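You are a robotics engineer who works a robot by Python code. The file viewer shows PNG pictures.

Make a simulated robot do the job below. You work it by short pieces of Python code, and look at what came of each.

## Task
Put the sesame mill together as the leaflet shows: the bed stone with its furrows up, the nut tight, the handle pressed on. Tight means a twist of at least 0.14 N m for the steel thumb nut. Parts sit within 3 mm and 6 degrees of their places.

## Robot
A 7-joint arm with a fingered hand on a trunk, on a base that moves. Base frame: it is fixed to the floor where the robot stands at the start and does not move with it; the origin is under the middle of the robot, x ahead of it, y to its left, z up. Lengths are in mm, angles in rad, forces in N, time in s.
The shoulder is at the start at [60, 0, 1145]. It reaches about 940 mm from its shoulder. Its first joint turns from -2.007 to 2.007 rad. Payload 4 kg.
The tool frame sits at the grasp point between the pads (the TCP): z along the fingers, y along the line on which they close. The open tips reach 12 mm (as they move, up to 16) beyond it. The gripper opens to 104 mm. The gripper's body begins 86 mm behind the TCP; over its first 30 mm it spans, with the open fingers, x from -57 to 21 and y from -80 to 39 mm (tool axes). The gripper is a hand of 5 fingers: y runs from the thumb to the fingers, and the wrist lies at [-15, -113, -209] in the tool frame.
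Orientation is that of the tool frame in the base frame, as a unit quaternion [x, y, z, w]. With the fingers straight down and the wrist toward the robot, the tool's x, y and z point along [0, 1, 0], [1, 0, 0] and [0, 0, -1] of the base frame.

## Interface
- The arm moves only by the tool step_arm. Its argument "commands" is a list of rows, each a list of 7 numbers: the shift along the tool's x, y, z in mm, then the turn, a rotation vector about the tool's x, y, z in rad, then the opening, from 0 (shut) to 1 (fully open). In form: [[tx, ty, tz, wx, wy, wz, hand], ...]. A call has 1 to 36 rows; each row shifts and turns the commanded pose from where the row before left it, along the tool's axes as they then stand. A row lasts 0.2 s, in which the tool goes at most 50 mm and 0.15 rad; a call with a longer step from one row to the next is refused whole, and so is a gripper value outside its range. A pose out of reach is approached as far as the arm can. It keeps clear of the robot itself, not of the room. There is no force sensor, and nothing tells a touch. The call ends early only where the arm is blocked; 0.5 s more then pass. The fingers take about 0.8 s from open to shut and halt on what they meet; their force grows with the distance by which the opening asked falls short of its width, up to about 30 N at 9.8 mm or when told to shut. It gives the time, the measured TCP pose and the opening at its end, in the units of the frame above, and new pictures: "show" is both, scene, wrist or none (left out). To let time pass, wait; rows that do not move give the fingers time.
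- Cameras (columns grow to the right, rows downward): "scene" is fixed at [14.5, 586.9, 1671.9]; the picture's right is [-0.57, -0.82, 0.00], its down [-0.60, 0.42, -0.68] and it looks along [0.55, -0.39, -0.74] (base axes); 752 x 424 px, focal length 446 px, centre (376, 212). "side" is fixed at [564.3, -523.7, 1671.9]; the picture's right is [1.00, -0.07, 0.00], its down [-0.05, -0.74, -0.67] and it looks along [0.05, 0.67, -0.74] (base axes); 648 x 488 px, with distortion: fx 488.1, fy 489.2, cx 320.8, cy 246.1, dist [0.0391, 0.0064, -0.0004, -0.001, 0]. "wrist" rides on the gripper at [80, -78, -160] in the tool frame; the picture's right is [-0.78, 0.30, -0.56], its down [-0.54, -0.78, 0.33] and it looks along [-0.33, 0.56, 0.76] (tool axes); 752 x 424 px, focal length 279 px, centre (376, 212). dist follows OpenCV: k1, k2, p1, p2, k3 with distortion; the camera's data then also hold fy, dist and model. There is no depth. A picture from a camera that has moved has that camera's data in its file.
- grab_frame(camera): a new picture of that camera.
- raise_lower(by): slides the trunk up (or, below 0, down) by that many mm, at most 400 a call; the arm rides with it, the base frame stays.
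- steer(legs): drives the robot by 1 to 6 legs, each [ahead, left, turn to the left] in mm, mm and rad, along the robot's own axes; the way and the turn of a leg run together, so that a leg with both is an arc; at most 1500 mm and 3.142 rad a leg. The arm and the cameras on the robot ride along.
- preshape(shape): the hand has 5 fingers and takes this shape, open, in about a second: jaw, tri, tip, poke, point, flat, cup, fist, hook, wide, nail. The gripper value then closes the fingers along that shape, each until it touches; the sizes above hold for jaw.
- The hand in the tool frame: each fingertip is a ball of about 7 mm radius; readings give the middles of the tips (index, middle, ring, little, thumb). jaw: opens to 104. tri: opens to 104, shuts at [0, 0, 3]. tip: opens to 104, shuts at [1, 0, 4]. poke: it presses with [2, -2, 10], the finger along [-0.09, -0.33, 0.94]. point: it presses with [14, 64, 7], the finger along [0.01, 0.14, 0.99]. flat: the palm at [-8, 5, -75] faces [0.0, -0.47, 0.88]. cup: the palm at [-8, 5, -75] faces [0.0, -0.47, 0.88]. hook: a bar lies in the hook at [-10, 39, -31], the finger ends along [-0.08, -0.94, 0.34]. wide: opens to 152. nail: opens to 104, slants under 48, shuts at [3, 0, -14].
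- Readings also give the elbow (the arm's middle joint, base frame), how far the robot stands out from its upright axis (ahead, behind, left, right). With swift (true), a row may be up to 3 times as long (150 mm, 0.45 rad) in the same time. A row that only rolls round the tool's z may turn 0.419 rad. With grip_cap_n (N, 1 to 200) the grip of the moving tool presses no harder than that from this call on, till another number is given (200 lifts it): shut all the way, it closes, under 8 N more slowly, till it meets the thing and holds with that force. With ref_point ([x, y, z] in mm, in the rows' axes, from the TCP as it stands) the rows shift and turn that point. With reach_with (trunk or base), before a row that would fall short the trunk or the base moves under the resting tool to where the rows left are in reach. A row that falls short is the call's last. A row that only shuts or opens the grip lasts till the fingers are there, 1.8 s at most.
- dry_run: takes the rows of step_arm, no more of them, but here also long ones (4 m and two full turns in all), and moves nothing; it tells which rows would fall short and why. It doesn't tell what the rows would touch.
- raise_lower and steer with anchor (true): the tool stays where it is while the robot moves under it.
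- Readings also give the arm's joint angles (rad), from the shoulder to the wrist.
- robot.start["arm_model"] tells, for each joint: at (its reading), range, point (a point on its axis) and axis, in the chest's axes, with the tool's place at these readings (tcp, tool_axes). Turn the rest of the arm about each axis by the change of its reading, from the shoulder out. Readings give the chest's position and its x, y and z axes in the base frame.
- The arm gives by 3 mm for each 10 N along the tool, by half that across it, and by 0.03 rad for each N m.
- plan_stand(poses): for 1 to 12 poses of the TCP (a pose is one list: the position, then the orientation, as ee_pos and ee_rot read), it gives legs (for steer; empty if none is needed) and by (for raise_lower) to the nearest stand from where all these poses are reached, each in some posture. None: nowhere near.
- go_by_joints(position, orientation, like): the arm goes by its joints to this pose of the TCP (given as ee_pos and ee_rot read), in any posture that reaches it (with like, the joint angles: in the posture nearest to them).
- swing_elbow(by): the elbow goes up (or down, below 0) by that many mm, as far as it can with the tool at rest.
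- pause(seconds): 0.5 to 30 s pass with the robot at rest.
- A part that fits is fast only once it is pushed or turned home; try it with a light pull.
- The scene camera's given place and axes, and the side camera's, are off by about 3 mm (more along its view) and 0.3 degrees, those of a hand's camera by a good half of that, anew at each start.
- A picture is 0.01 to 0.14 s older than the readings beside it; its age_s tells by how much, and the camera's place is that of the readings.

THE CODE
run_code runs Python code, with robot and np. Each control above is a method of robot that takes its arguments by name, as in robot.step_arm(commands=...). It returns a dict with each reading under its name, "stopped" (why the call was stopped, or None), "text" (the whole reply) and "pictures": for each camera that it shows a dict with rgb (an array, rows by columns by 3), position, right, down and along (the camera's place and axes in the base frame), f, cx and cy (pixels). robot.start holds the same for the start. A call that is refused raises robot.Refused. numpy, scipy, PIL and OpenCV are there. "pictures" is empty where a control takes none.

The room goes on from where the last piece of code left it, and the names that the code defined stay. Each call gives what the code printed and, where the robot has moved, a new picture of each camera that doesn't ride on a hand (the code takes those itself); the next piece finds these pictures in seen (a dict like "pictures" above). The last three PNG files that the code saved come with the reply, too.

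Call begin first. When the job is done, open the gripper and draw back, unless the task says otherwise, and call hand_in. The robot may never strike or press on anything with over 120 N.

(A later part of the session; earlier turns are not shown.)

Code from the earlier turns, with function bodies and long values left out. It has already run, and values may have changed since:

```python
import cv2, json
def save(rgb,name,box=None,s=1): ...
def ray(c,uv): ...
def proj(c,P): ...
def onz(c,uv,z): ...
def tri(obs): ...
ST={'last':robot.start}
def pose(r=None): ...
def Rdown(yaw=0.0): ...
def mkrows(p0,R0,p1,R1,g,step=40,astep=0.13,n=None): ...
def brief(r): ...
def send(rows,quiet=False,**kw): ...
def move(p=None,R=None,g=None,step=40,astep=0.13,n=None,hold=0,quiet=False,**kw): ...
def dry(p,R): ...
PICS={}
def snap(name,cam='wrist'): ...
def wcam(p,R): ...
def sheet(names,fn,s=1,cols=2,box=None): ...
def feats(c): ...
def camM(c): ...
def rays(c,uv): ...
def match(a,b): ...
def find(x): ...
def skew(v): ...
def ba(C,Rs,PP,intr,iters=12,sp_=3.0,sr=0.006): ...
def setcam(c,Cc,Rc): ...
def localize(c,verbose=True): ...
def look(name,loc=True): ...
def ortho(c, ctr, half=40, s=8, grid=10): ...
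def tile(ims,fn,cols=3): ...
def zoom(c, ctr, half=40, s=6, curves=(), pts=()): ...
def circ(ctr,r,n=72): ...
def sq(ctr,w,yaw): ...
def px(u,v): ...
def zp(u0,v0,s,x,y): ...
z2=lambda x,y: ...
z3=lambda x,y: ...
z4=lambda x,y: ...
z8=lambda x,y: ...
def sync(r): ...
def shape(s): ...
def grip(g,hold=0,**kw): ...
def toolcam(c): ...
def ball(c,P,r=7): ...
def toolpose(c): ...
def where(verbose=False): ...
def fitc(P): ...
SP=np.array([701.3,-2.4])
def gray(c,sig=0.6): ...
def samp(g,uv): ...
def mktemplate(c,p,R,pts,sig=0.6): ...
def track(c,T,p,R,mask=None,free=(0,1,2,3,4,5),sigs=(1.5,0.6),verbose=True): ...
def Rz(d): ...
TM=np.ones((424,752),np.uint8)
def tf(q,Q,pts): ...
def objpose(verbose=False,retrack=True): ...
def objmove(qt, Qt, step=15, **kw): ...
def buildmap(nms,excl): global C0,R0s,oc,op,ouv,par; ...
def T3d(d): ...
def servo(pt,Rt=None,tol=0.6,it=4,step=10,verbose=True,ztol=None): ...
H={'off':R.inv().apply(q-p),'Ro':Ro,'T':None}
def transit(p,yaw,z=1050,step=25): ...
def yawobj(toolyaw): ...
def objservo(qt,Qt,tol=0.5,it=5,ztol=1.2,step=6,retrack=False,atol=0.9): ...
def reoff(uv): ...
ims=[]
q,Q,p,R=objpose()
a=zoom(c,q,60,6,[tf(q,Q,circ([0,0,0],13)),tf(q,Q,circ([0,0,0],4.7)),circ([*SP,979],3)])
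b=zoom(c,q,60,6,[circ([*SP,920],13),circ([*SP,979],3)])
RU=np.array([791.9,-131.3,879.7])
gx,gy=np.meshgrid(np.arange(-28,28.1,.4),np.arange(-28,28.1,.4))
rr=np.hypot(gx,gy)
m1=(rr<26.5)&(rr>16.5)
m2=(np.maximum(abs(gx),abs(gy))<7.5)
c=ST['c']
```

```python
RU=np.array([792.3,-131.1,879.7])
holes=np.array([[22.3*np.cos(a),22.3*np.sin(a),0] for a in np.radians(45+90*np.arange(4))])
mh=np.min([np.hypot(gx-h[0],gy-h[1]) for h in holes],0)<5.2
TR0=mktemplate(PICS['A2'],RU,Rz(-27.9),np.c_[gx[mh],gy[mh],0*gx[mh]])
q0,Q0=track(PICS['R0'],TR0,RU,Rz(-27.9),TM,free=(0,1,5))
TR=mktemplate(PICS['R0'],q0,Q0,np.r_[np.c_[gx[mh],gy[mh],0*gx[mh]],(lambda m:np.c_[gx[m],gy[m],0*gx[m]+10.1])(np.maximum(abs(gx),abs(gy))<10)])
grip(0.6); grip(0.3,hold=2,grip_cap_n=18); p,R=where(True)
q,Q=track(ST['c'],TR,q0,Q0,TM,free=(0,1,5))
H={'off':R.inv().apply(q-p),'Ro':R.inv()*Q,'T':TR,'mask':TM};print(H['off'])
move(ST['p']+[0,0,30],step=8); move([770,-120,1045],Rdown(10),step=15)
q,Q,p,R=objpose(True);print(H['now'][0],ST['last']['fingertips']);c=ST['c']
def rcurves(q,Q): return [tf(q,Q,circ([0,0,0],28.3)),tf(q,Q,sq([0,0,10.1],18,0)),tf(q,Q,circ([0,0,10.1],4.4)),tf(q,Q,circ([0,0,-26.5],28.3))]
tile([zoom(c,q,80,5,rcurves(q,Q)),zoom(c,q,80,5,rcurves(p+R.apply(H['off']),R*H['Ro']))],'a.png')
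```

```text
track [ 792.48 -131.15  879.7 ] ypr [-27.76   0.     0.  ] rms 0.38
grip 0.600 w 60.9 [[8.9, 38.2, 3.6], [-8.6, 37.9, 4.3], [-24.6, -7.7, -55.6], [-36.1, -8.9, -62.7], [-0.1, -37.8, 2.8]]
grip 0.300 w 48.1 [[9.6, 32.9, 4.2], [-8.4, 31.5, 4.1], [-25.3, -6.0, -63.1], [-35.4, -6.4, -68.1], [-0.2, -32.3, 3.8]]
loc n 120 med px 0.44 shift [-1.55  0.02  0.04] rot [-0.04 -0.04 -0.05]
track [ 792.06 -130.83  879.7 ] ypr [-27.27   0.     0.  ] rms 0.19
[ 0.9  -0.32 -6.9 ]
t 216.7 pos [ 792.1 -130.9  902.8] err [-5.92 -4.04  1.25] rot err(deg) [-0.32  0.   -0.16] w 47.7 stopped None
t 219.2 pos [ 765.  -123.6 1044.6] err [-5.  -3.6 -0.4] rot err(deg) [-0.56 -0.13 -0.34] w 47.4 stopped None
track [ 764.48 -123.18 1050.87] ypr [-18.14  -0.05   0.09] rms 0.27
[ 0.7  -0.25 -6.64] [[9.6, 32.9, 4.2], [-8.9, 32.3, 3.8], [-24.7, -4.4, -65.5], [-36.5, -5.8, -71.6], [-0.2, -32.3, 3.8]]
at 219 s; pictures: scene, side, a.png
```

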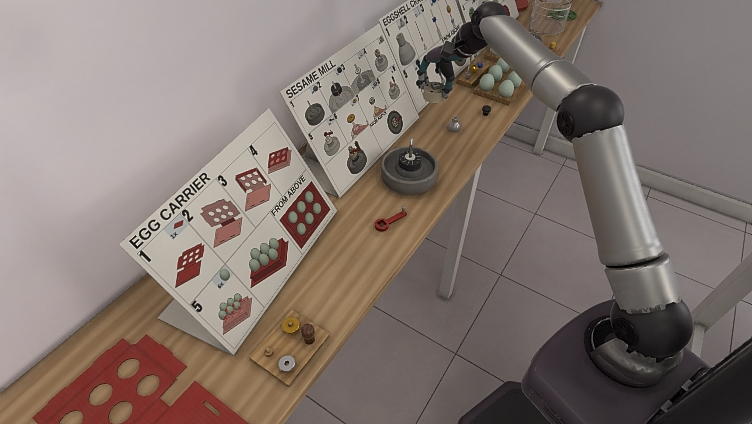

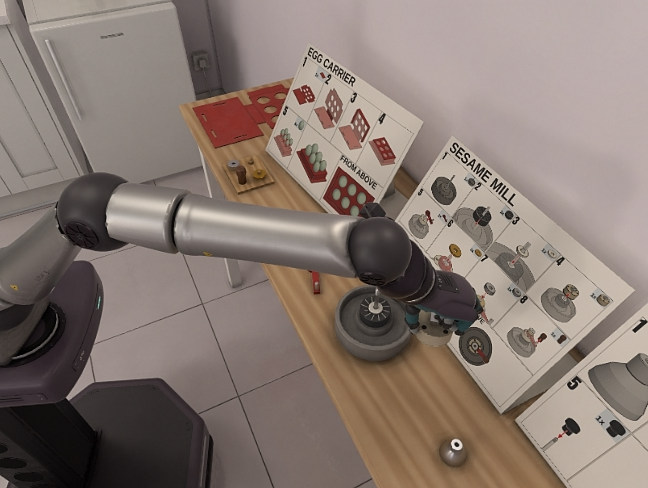

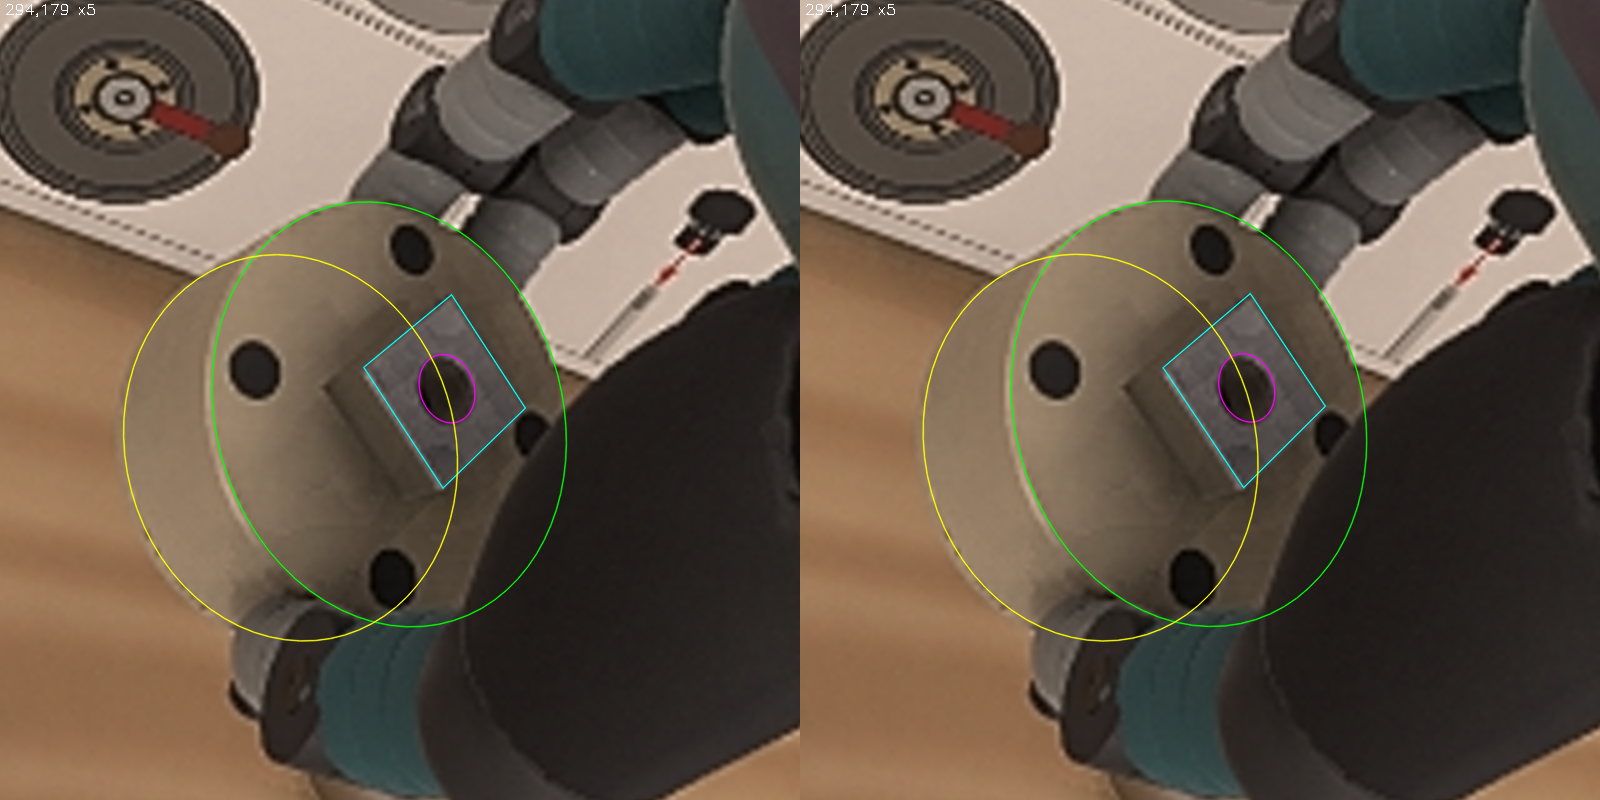

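```python
H['off'],H['Ro']=H['now']
objmove([*SP,1050],Rz(-2)); where(); objmove([*SP,1018],Rz(-2),step=8)
q,Q=objservo([*SP,1010],Rz(-2),tol=0.4,it=7,atol=0.6)
for k in range(4):
    move(ST['p']+[0,0,-3],quiet=True)
    q,Q,p,R=objpose(True); print('   tool',p,'cmd-tool',ST['p']-p,'off',H['now'][0])
    if H['now'][0][2]<H['off'][2]-1.2: break
c=ST['c']
tile([zoom(c,q,90,5,rcurves(q,Q)+[circ([*SP,896],34)])],'a.png')
```

```text
t 221.7 pos [ 703.9   -2.1 1043.7] err [-3.1  -3.   -0.43] rot err(deg) [-0.48 -0.11 -0.56] w 47.4 stopped None
t 223.1 pos [ 703.    -4.2 1011.7] err [-2.28 -4.35 -0.46] rot err(deg) [-0.39  0.09 -0.67] w 47.4 stopped None
 obj [ 702.37   -3.05 1018.79] e [-1.07  0.65 -8.79] [-0.08 -0.24  0.11]
 obj [ 700.37   -3.07 1009.54] e [0.93 0.67 0.46] [-0.11 -0.12  0.11]
 obj [ 701.58   -1.73 1010.67] e [-0.28 -0.67 -0.67] [-0.1  -0.12  0.1 ]
 obj [ 700.86   -2.38 1010.06] e [ 0.44 -0.02 -0.06] [-0.11 -0.12  0.09]
 obj [ 701.62   -2.57 1009.63] e [-0.32  0.17  0.37] [-0.13 -0.1   0.09]
track [ 701.35   -1.4  1008.25] ypr [-2.12  0.31 -0.26] rms 0.29
   tool [ 702.08   -2.04 1001.3 ] cmd-tool [ 2.95  2.82 -1.14] off [ 0.85 -0.41 -6.95]
track [ 701.29   -1.79 1004.52] ypr [-2.13  0.28 -0.23] rms 0.28
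   tool [702.05  -2.43 997.53] cmd-tool [ 2.98  3.22 -0.36] off [ 0.87 -0.43 -6.99]
track [ 701.56   -2.09 1001.63] ypr [-2.14  0.27 -0.25] rms 0.28
   tool [702.32  -2.73 994.65] cmd-tool [ 2.71  3.52 -0.49] off [ 0.87 -0.43 -6.99]
track [701.43  -1.91 998.4 ] ypr [-2.15  0.24 -0.17] rms 0.28
   tool [702.18  -2.56 991.47] cmd-tool [ 2.85  3.35 -0.31] off [ 0.86 -0.42 -6.94]
at 228 s; pictures: scene, side, a.png
```

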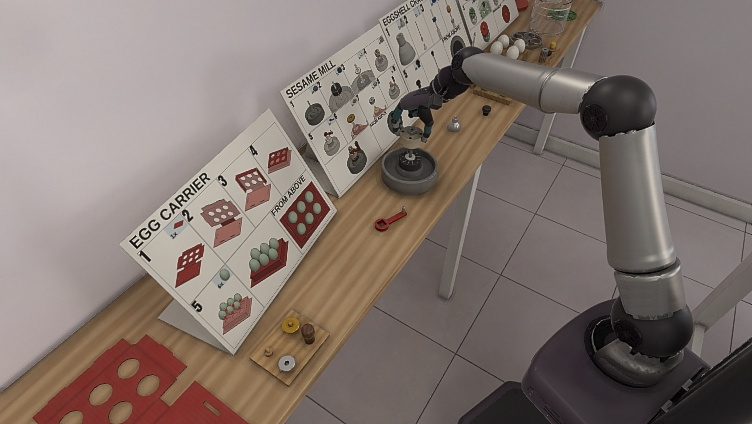

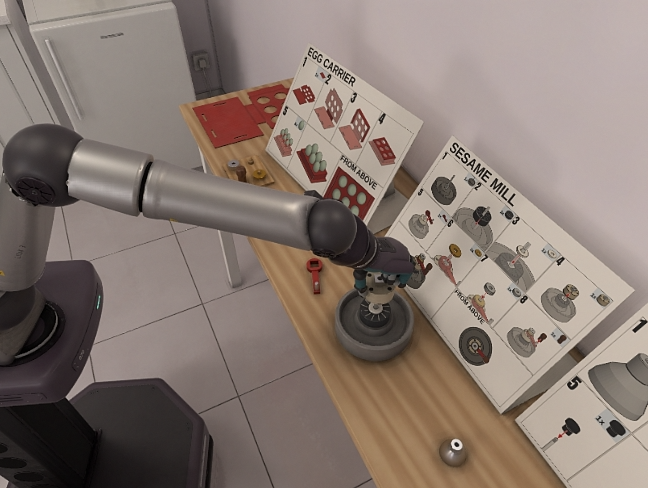

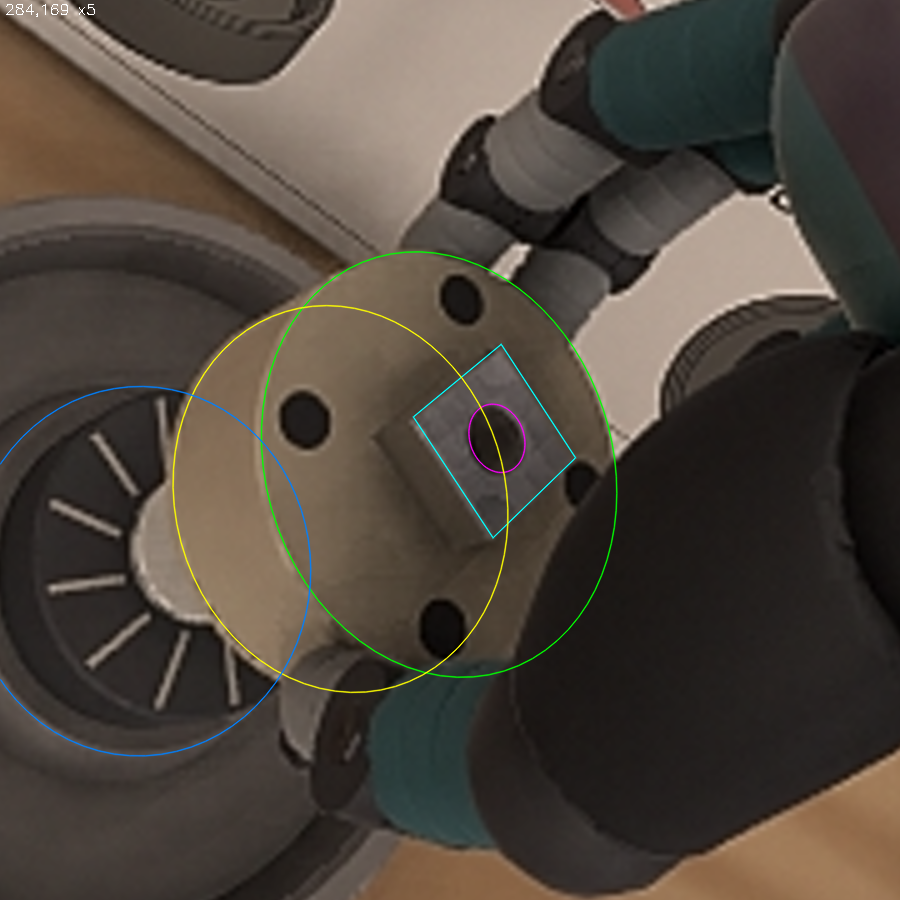

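```python
for dz in [-10,-10,-10,-10,-6,-4,-3,-2]:
    move(ST['p']+np.r_[0.4*(SP-q[:2]),dz],step=4,quiet=True)
    q,Q,p,R=objpose(True); d=ST['p']-p; print('   tool',p,'cmd-tool',d,'off',H['now'][0])
    if d[2]<-2.8 or H['now'][0][2]<-8.5: break
c=ST['c']
tile([zoom(c,q,90,5,rcurves(q,Q)+[circ([*SP,896],34)])],'a.png')
```

```text
track [701.59  -2.39 987.6 ] ypr [-2.09  0.53  0.21] rms 0.27
   tool [702.21  -3.   980.83] cmd-tool [2.77 3.59 0.33] off [ 0.78 -0.34 -6.78]
track [701.07  -1.86 976.92] ypr [-2.14  0.18 -0.17] rms 0.27
   tool [701.74  -2.5  970.15] cmd-tool [3.12 3.09 1.01] off [ 0.82 -0.35 -6.77]
track [701.41  -2.03 967.42] ypr [-2.12 -0.08 -0.27] rms 0.57
   tool [701.86  -2.67 960.98] cmd-tool [3.09 3.04 0.18] off [ 0.73 -0.15 -6.44]
track [701.51  -2.7  957.92] ypr [-2.21 -0.4  -0.48] rms 0.87
   tool [701.85  -3.34 951.78] cmd-tool [ 3.06  3.56 -0.62] off [ 0.68 -0.06 -6.15]
track [702.43  -2.43 950.68] ypr [-2.22 -1.32 -0.46] rms 0.88
   tool [702.3   -2.74 945.92] cmd-tool [ 2.53  3.09 -0.76] off [ 0.19  0.24 -4.77]
track [702.09  -1.92 945.81] ypr [-2.03 -0.92 -0.26] rms 0.70
   tool [701.84  -2.17 941.01] cmd-tool [2.53 2.53 0.15] off [ 0.09  0.31 -4.8 ]
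track [701.75  -1.99 945.85] ypr [-1.96 -1.06 -0.26] rms 0.68
   tool [701.39  -2.3  940.86] cmd-tool [ 2.66  2.47 -2.69] off [ 0.1   0.44 -4.99]
track [701.86  -1.95 945.86] ypr [-2.06 -1.02 -0.33] rms 0.68
   tool [701.73  -2.33 940.37] cmd-tool [ 2.14  2.33 -4.21] off [ 0.25  0.28 -5.5 ]
at 234 s; pictures: scene, side, a.png
```

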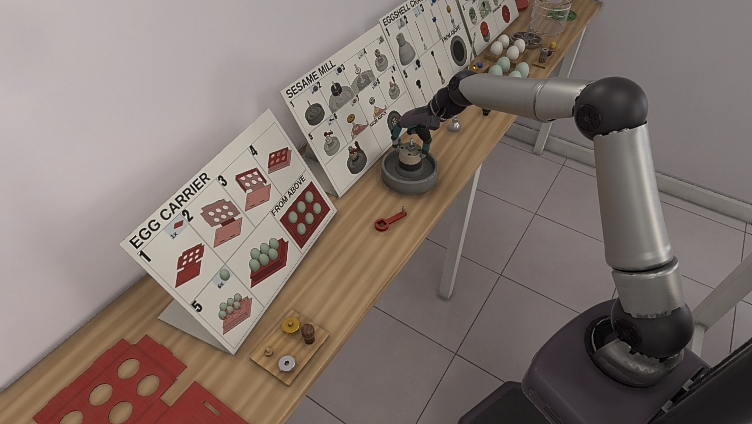

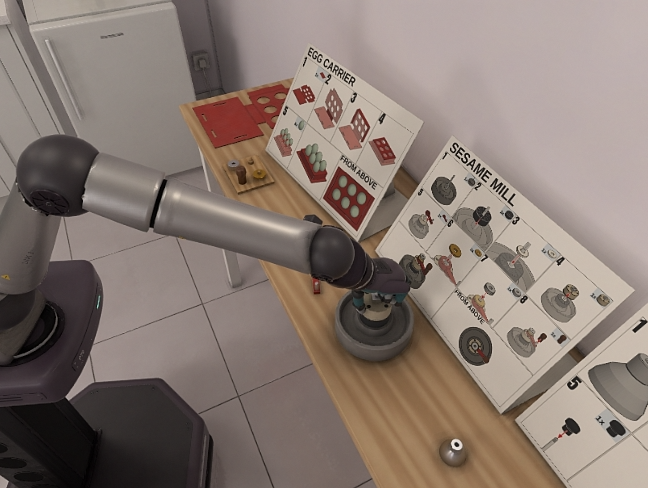

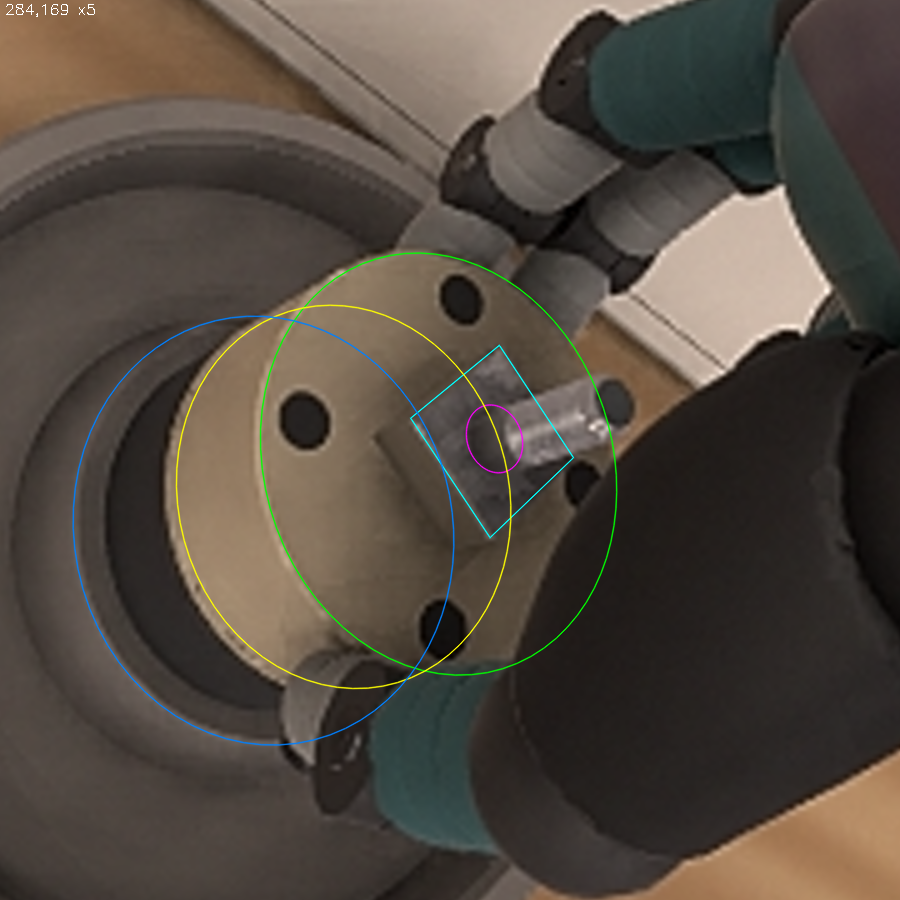

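```python
move(ST['p']+[0,0,3.5],quiet=True)
grip(0.72,hold=1)
move(ST['p']+[0,0,110],step=12)
move([690,-80,1045],Rdown(35),step=20); look('E1')
move([660,-40,1045],Rdown(-5),step=20); look('E2')
move([590,60,1040],Rdown(0),step=20,quiet=True)
move([590,110,950],Rdown(0),step=15); look('K1')
move([590,100,940],Rdown(50),step=15); look('K2')
move([560,170,940],Rdown(0),step=15); look('K3')
for n in ['E1','E2']:
    c=PICS[n];m=np.ones((424,752),np.uint8);cv2.line(m,tuple(proj(c,[*SP,952])[0].round().astype(int).tolist()),tuple(proj(c,[*SP,985])[0].round().astype(int).tolist()),0,24)
    track(c,TR0,np.array([*SP,947]),Rz(-2),m,free=(0,1,5))
tile([ortho(PICS[n],[*SP,z],32,8) for z in (957,979) for n in ['E1','E2']],'a.png',4)
tile([ortho(PICS[n],[597,135,863],60,6) for n in ['K1','K2','K3']],'b.png')
```

```text
grip 0.720 w 76.7 [[8.5, 44.9, 3.6], [-8.7, 45.0, 3.9], [-25.5, -7.1, -55.9], [-37.4, -9.1, -63.3], [-0.7, -45.4, 3.3]]
t 238.7 pos [ 701.7   -2.2 1048.4] err [-2.17 -2.2  -1.26] rot err(deg) [-0.39  0.09 -0.67] w 76.7 stopped None
t 240.2 pos [ 687.7  -81.7 1045.2] err [-2.3 -1.7  0.2] rot err(deg) [-0.31 -0.1  -0.38] w 76.7 stopped None
loc n 368 med px 0.22 shift [ 0.77 -0.64  0.01] rot [-0.03  0.05  0.14]
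t 242.6 pos [ 657.3  -45.5 1045.3] err [-2.7 -5.5  0.3] rot err(deg) [-0.25 -0.07 -0.19] w 76.7 stopped None
loc n 529 med px 0.21 shift [-0.07  0.14 -0.  ] rot [-0.06  0.08 -0.12]
t 247.0 pos [587.7 107.  948.1] err [-2.3 -3.  -1.9] rot err(deg) [-0.57 -0.24 -0.65] w 76.7 stopped None
loc n 343 med px 0.29 shift [-0.68 -0.21  1.16] rot [-0.06  0.1  -0.01]
t 249.8 pos [587.8  97.4 938.8] err [-2.2 -2.6 -1.2] rot err(deg) [-0.33 -0.24 -0.24] w 76.7 stopped None
loc n 193 med px 0.35 shift [0.09 0.29 1.43] rot [-0.13  0.01  0.17]
t 251.8 pos [558.4 166.4 939.5] err [-1.6 -3.6 -0.5] rot err(deg) [-0.49 -0.16 -0.49] w 76.7 stopped None
loc n 261 med px 0.30 shift [0.92 0.77 0.21] rot [-0.05  0.14  0.03]
track [700.28  -2.12 947.  ] ypr [-2.  0.  0.] rms 0.11
track [700.2   -2.36 947.  ] ypr [-2.12  0.    0.  ] rms 0.15
at 252 s; pictures: scene, side
```

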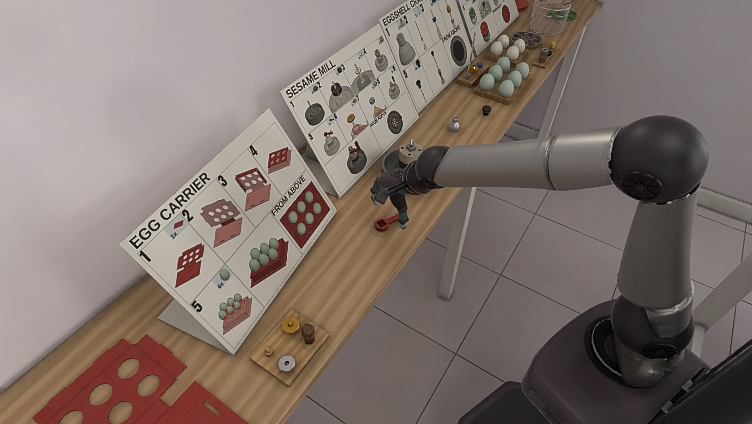

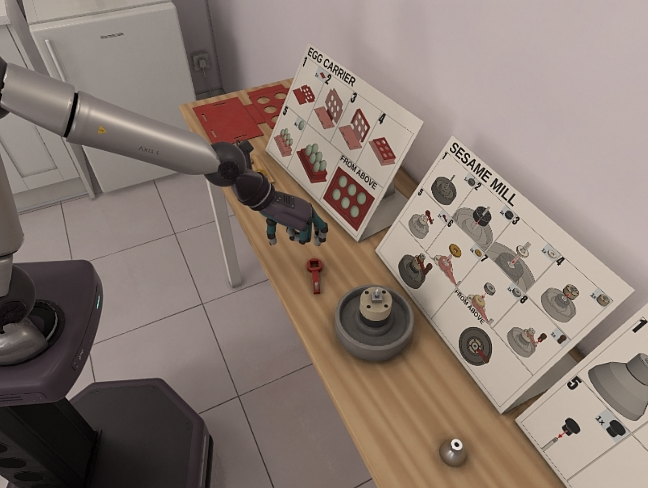

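View /workdir/runs/start0/a.png

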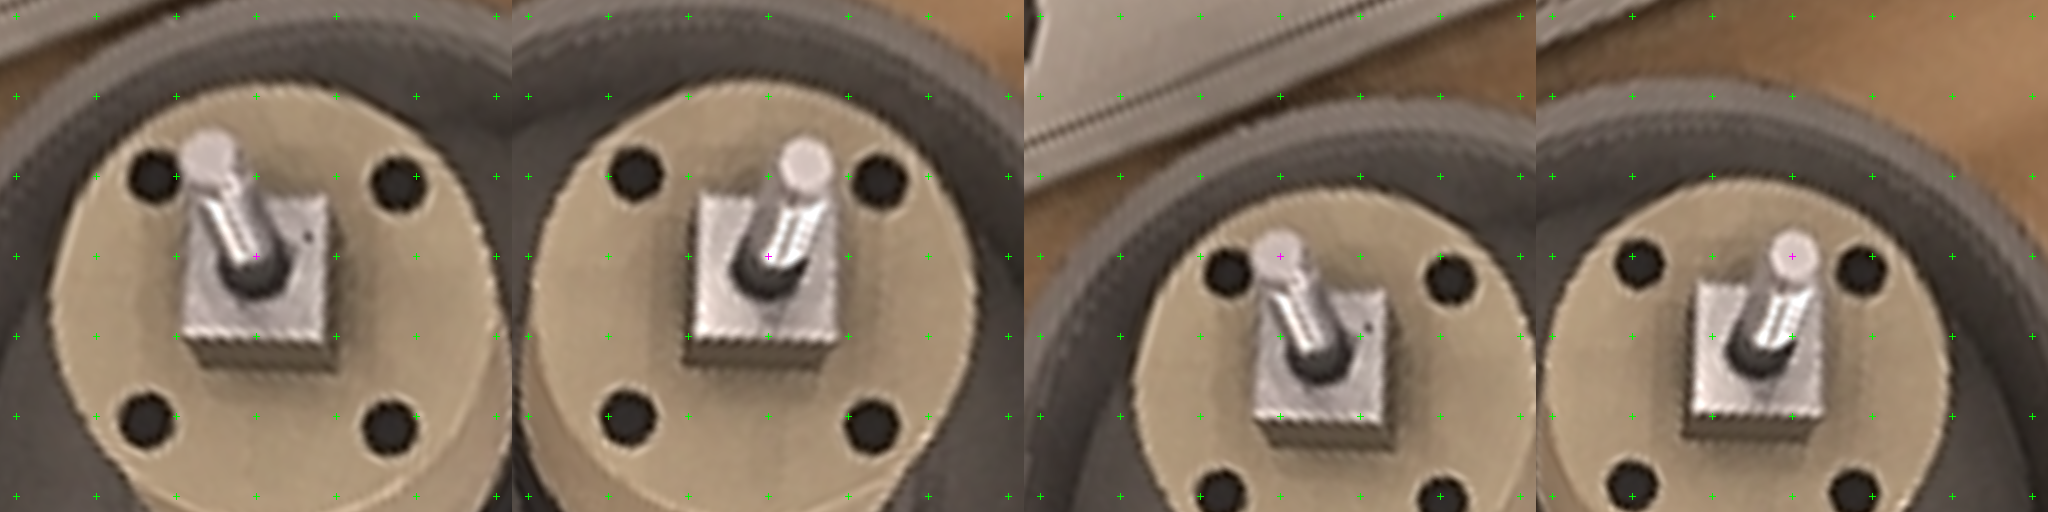

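View /workdir/runs/start0/b.png

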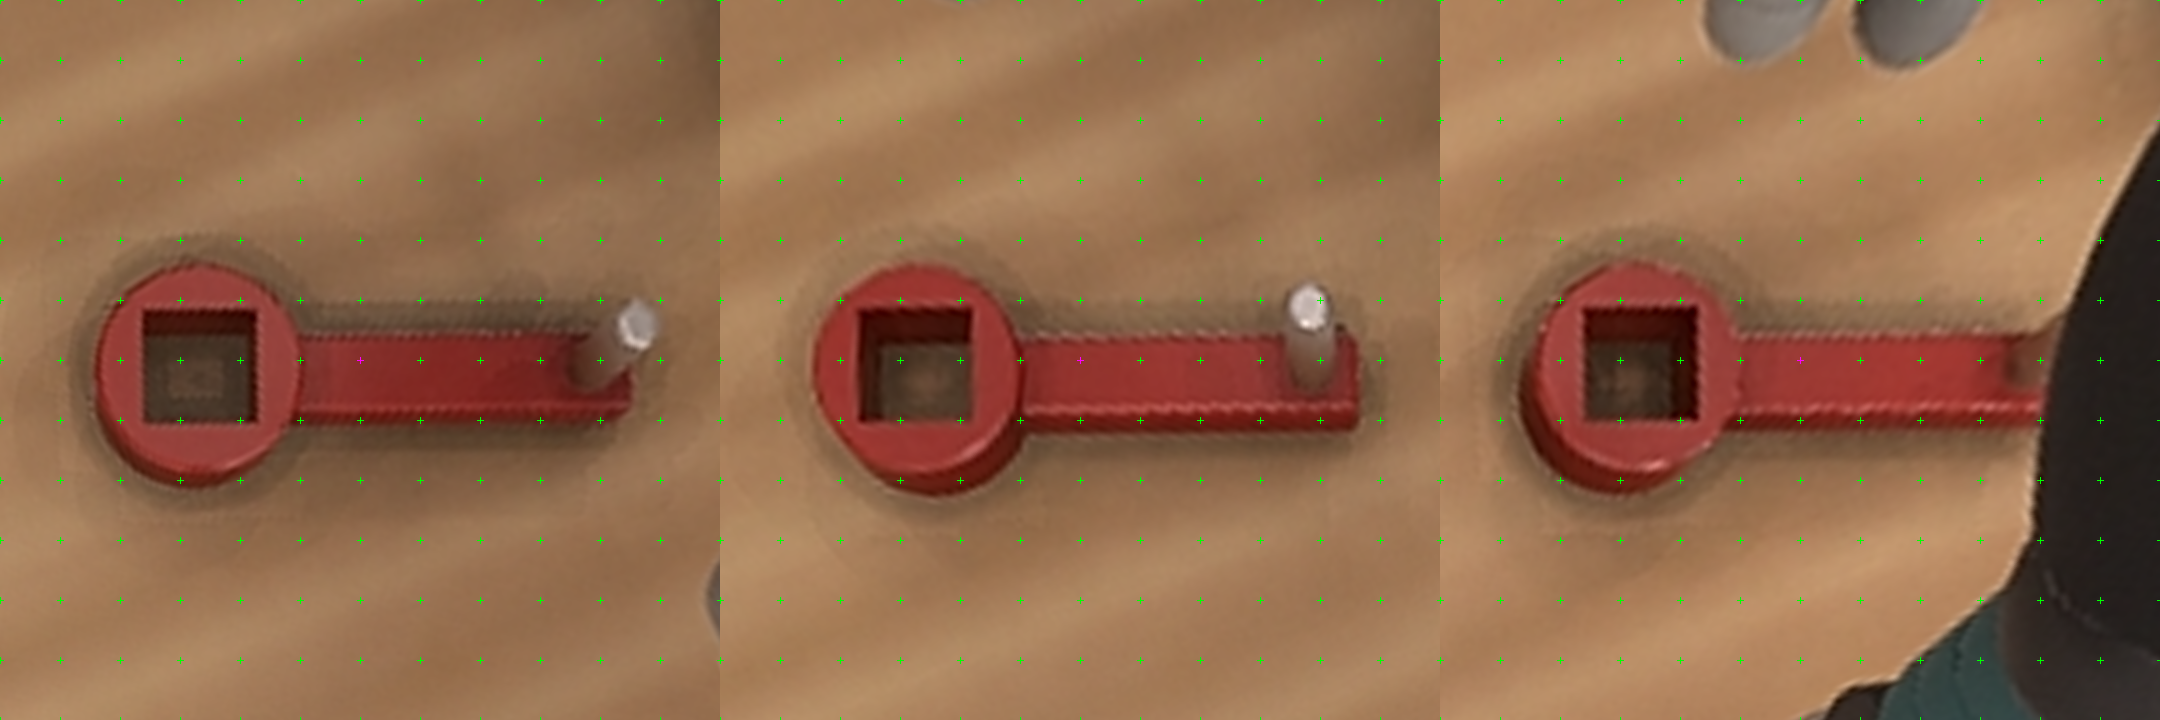

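```python
def op_(ctr,half,s,x,y): return np.array([ctr[0]-((y+.5)/s-half),ctr[1]-((x+.5)/s-half),ctr[2]])
def otri(d,ctr,half,s): return tri([(PICS[n],proj(PICS[n],op_(ctr,half,s,x,y))[0]) for n,(x,y) in d.items()])
ctr=[597,135,863]
print('hole',otri({'K1':(200,366),'K2':(916-720,365),'K3':(1641-1440,364)},ctr,60,6))
print('pin',otri({'K1':(636,324),'K2':(1309-720,306)},ctr,60,6))
print('arm corner',otri({'K1':(631,402),'K2':(1357-720,405)},ctr,60,6))
print('hole bottom corner',otri({'K2':(878-720,343)}|{'K1':(141,334)},ctr,60,6))
CK=np.array([596.0,161.9,863.])
def kcurves(q,Q): return [tf(q,Q,circ([0,0,0],17)),tf(q,Q,sq([0,0,0],19,0)),tf(q,Q,circ([0,0,-10],17)),tf(q,Q,np.array([[16,6,-2],[71,6,-2],[71,-6,-2],[16,-6,-2.]])),tf(q,Q,circ([65,0,14],3))]
tile([zoom(PICS[n],[596,135,860],75,4,kcurves(CK,Rz(-89.7))) for n in ['K1','K2','K3','A4','A6','A10']],'a.png')
```

```text
hole (array([595.5 , 161.83, 864.29]), array([0.11, 0.08, 0.13]))
pin (array([596.03,  96.23, 880.97]), array([0.03, 0.03]))
arm corner (array([590.73,  88.72, 860.38]), array([0.05, 0.05]))
hole bottom corner (array([603.79, 170.98, 855.69]), array([0.19, 0.19]))
at 252 s; pictures: a.png
```

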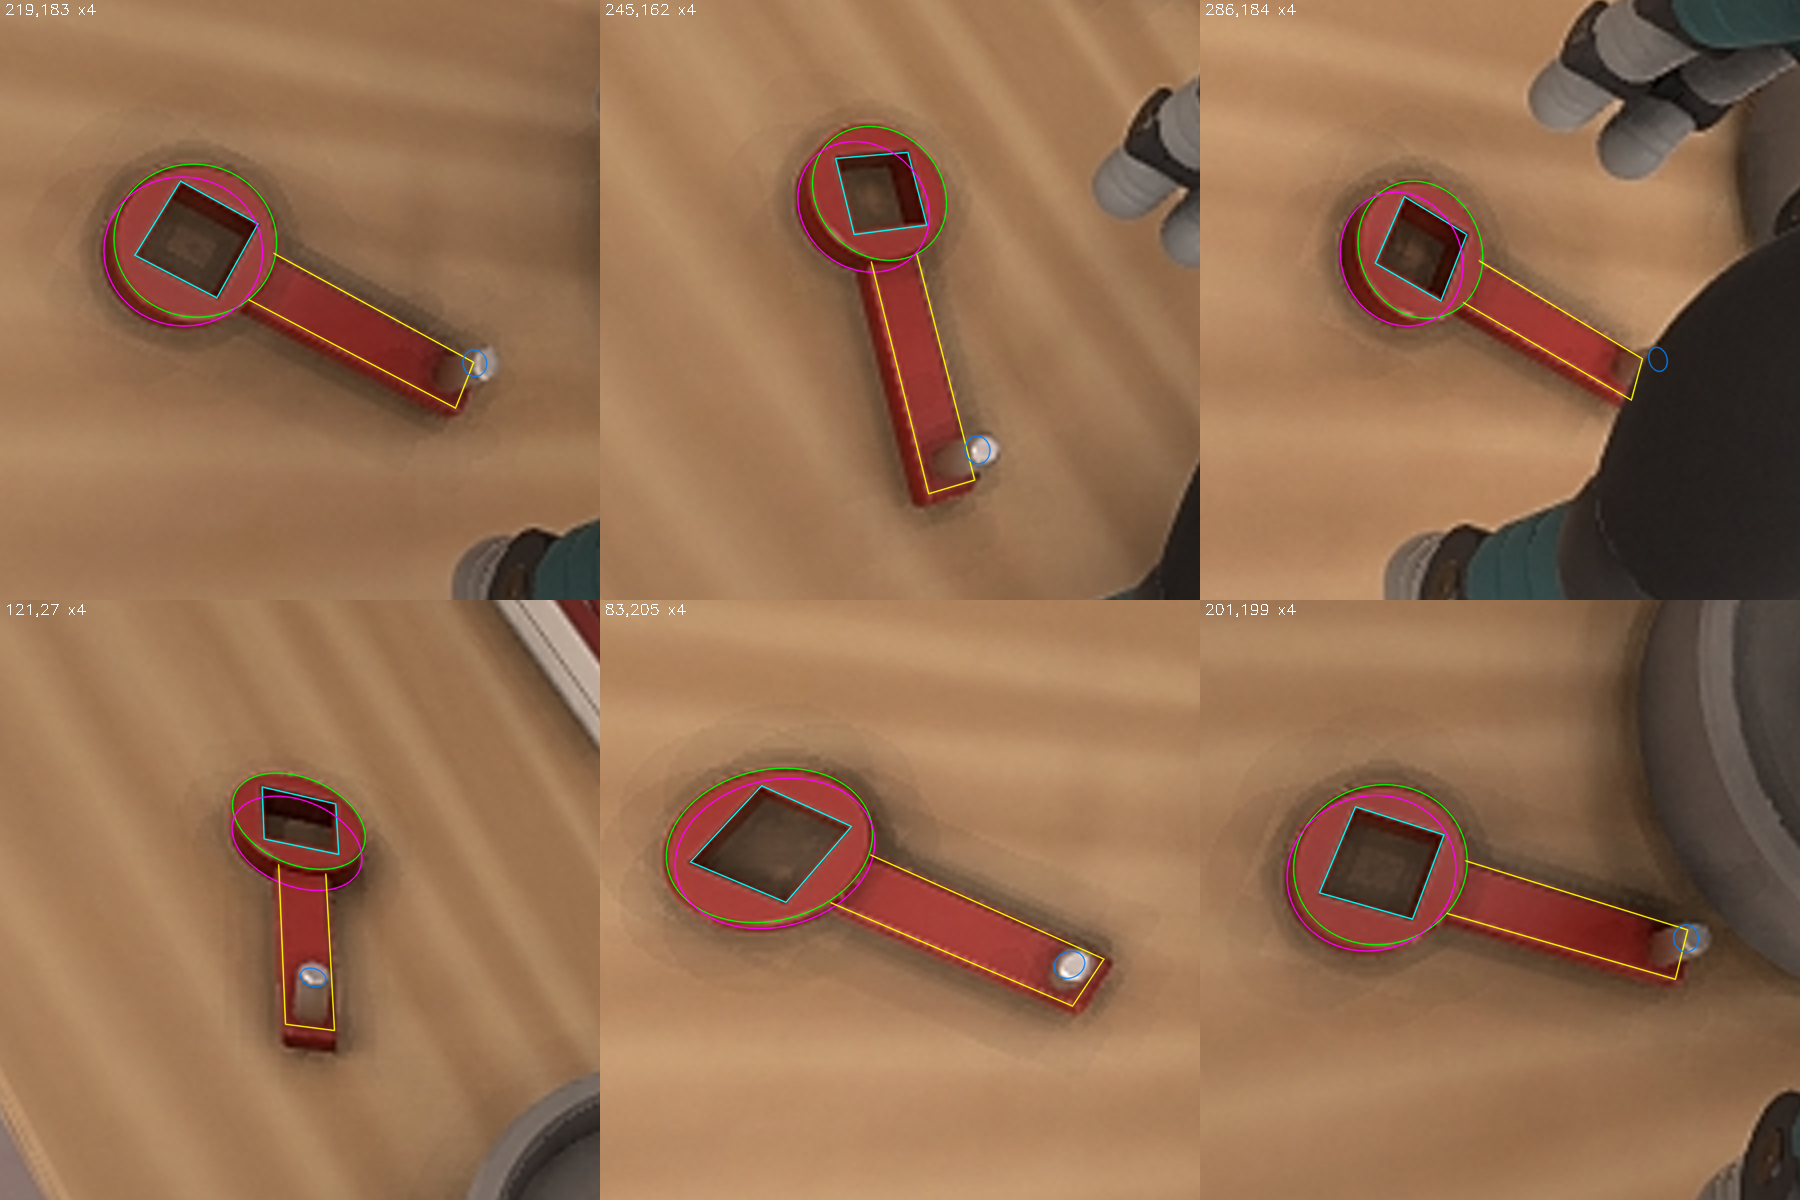

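View /workdir/runs/start0/a.png

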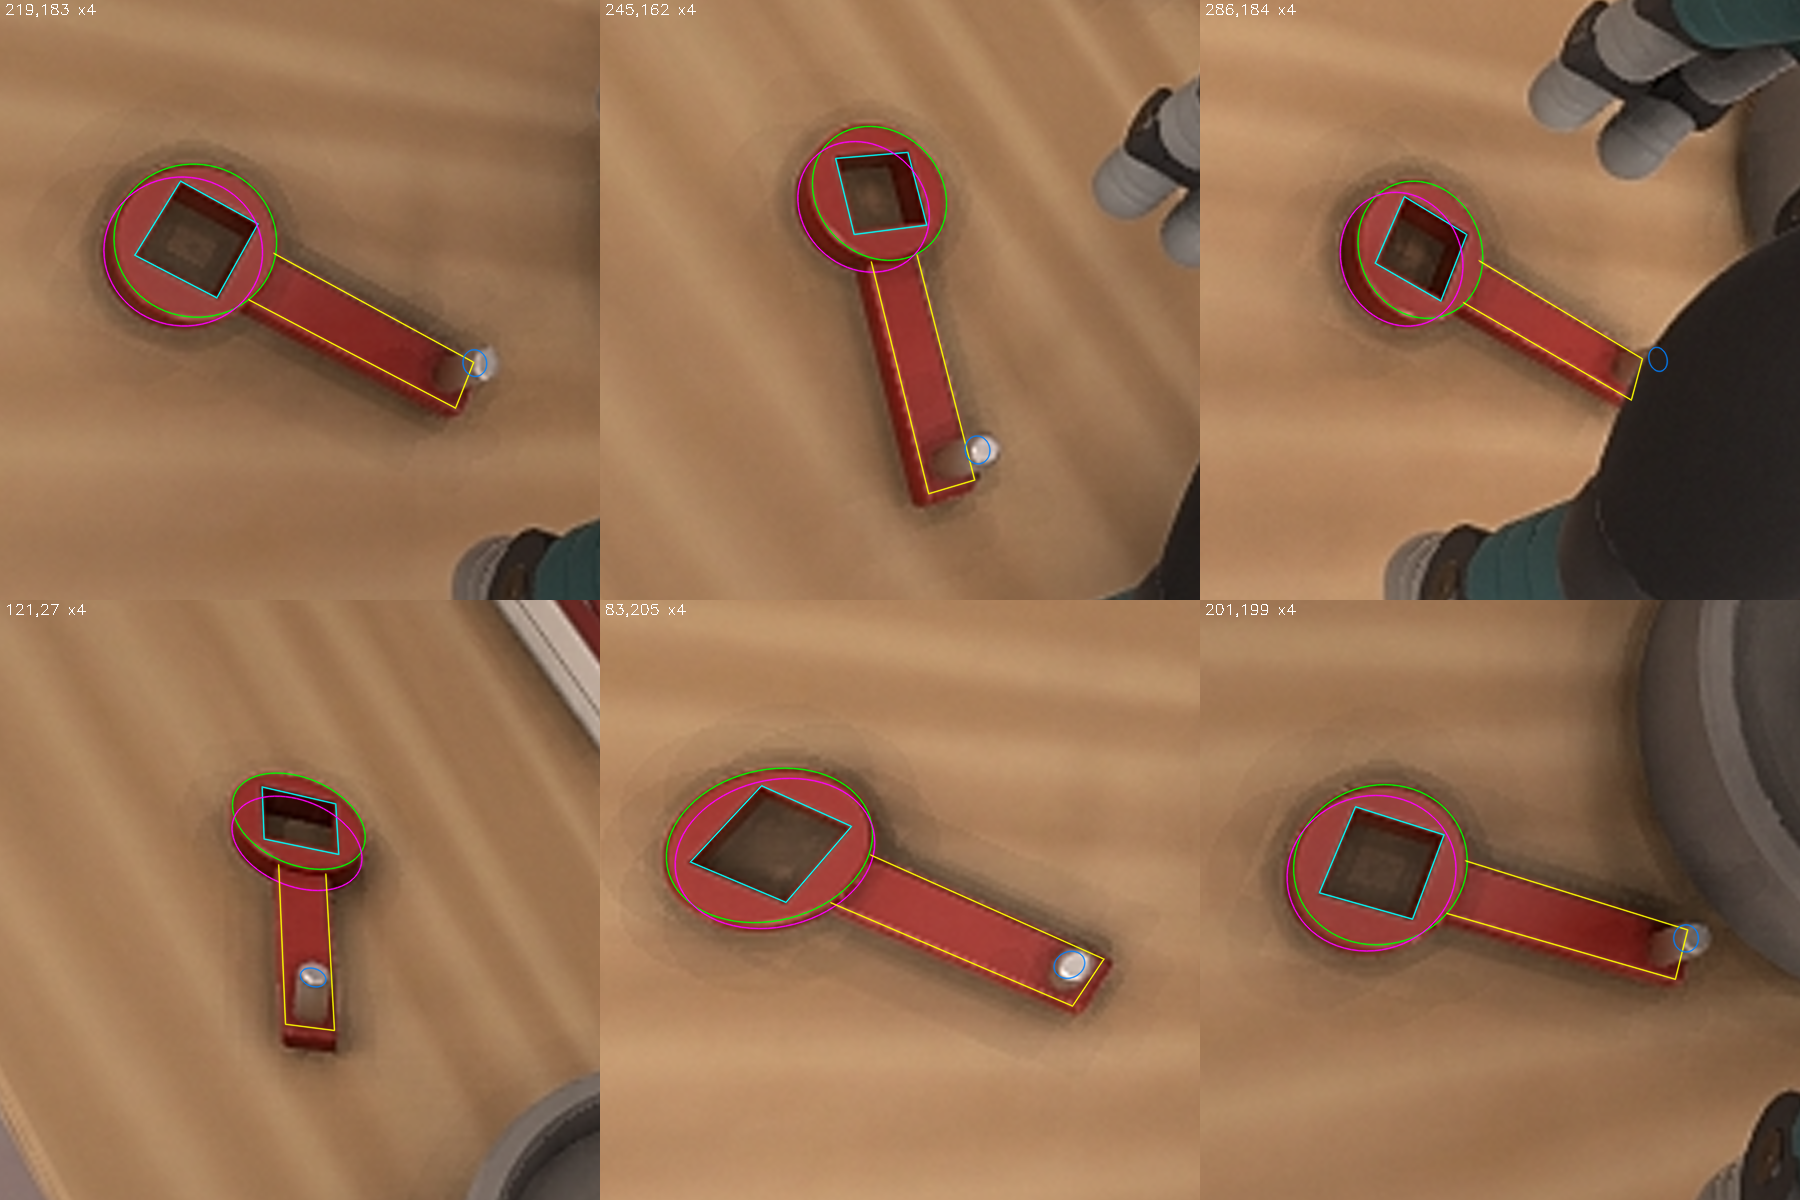

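```python
CK=np.array([595.8,161.9,863.6])
grip(0.48,grip_cap_n=12)
move([CK[0],CK[1],930],Rdown(10),step=15)
servo([CK[0],CK[1],890],Rdown(10),tol=0.8)
move(ST['p']+[0,0,-22],step=6)
servo([CK[0],CK[1],865],Rdown(10),tol=0.8,ztol=0.6)
c=ST['c'];PICS['K4']=c;localize(c);print(ST['last']['fingertips'])
tile([zoom(c,CK,70,6,kcurves(CK,Rz(-89.7)))],'a.png')
```

```text
grip 0.480 w 49.1 [[8.6, 31.9, 3.6], [-8.6, 32.0, 4.3], [-25.6, -7.0, -55.6], [-37.4, -8.8, -62.2], [-0.2, -32.0, 3.0]]
t 254.3 pos [593.8 158.3 926.9] err [-2.  -3.6 -3.1] rot err(deg) [-0.63 -0.22 -0.18] w 49.4 stopped None
 servo [594.35 158.51 927.98] e [  1.45   3.39 -37.98] [0.53 0.12 0.25]
 servo [595.38 161.61 891.18] e [ 0.42  0.29 -1.18] [0.46 0.13 0.33]
 servo [595.66 161.8  890.52] e [ 0.14  0.1  -0.52] [0.47 0.12 0.32]
t 257.4 pos [595.2 162.6 868.9] err [-2.39 -2.92 -0.17] rot err(deg) [-0.47 -0.2  -0.34] w 49.4 stopped None
 servo [595.56 162.69 869.25] e [ 0.24 -0.79 -4.25] [0.48 0.06 0.32]
 servo [597.05 161.45 864.64] e [-1.25  0.45  0.36] [0.46 0.17 0.33]
 servo [596.24 161.83 864.75] e [-0.44  0.07  0.25] [0.5  0.11 0.34]
loc n 155 med px 0.49 shift [ 0.49 -0.98 -0.29] rot [-0.1   0.1   0.05]
[[8.6, 31.9, 3.6], [-8.6, 32.0, 4.3], [-25.6, -7.0, -55.6], [-37.4, -8.8, -62.2], [0.4, -33.2, 2.5]]
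at 258 s; pictures: scene, side, a.png
```

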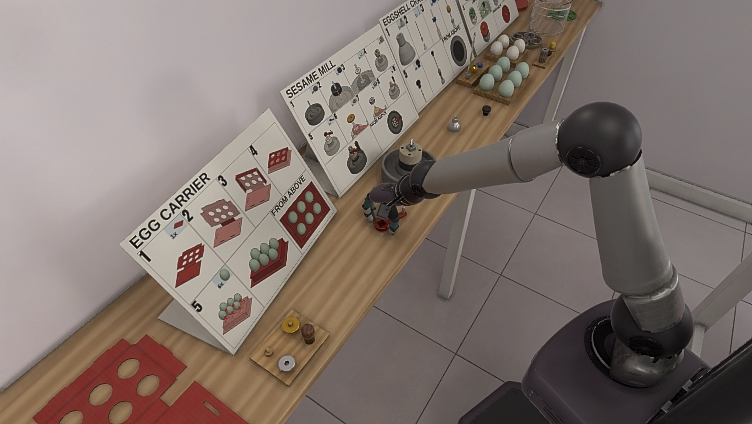

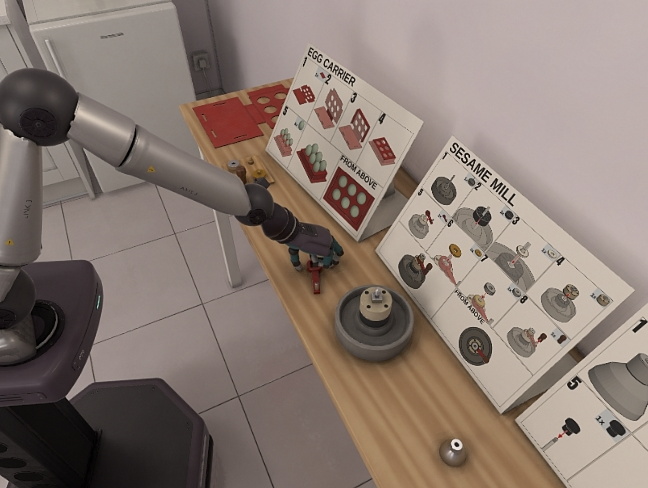

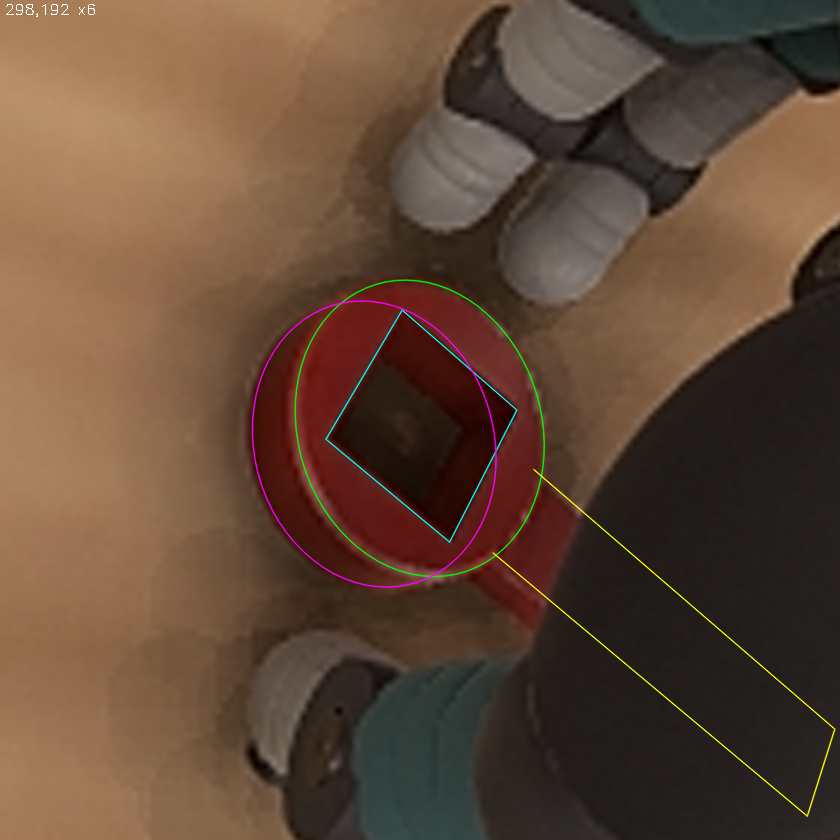

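```python
move(ST['p']+[0,0,-0.7],quiet=True)
grip(0.36);grip(0.1,hold=2,grip_cap_n=12); p,R=where(True); c=ST['c'];PICS['K5']=c;print(p)
a=zoom(c,CK,60,6,kcurves(CK,Rz(-89.7)))
H={'off':R.inv().apply(CK-p),'Ro':R.inv()*Rz(-89.7),'T':None}
move(ST['p']+[0,0,20],step=4);q,Q,p,R=objpose();print(ST['last']['fingertips'])
b=zoom(ST['c'],q,60,6,kcurves(q,Q))
s=snap('s','side');d=zoom(s,q,40,9,kcurves(q,Q))
tile([a,b,d],'a.png')
```

```text
grip 0.360 w 35.6 [[9.1, 25.2, 3.6], [-9.1, 26.3, 4.1], [-25.6, -7.0, -55.6], [-35.9, -8.0, -62.6], [-0.1, -26.2, 3.1]]
grip 0.100 w 27.5 [[9.7, 21.6, 4.9], [-8.5, 20.6, 3.9], [-24.8, -5.0, -65.4], [-37.0, -6.8, -69.9], [-0.3, -23.2, 2.8]]
loc n 166 med px 0.42 shift [ 0.13 -0.97 -0.41] rot [-0.07  0.1   0.05]
[595.92 161.25 864.21]
t 263.9 pos [596.3 162.1 883.4] err [-0.53 -2.99 -1.02] rot err(deg) [-0.47 -0.2  -0.34] w 27.5 stopped None
[[8.9, 20.8, 3.6], [-8.5, 20.6, 3.9], [-24.7, -5.1, -66.0], [-36.7, -5.4, -70.9], [1.3, -21.3, 2.7]]
at 264 s; pictures: scene, side
```

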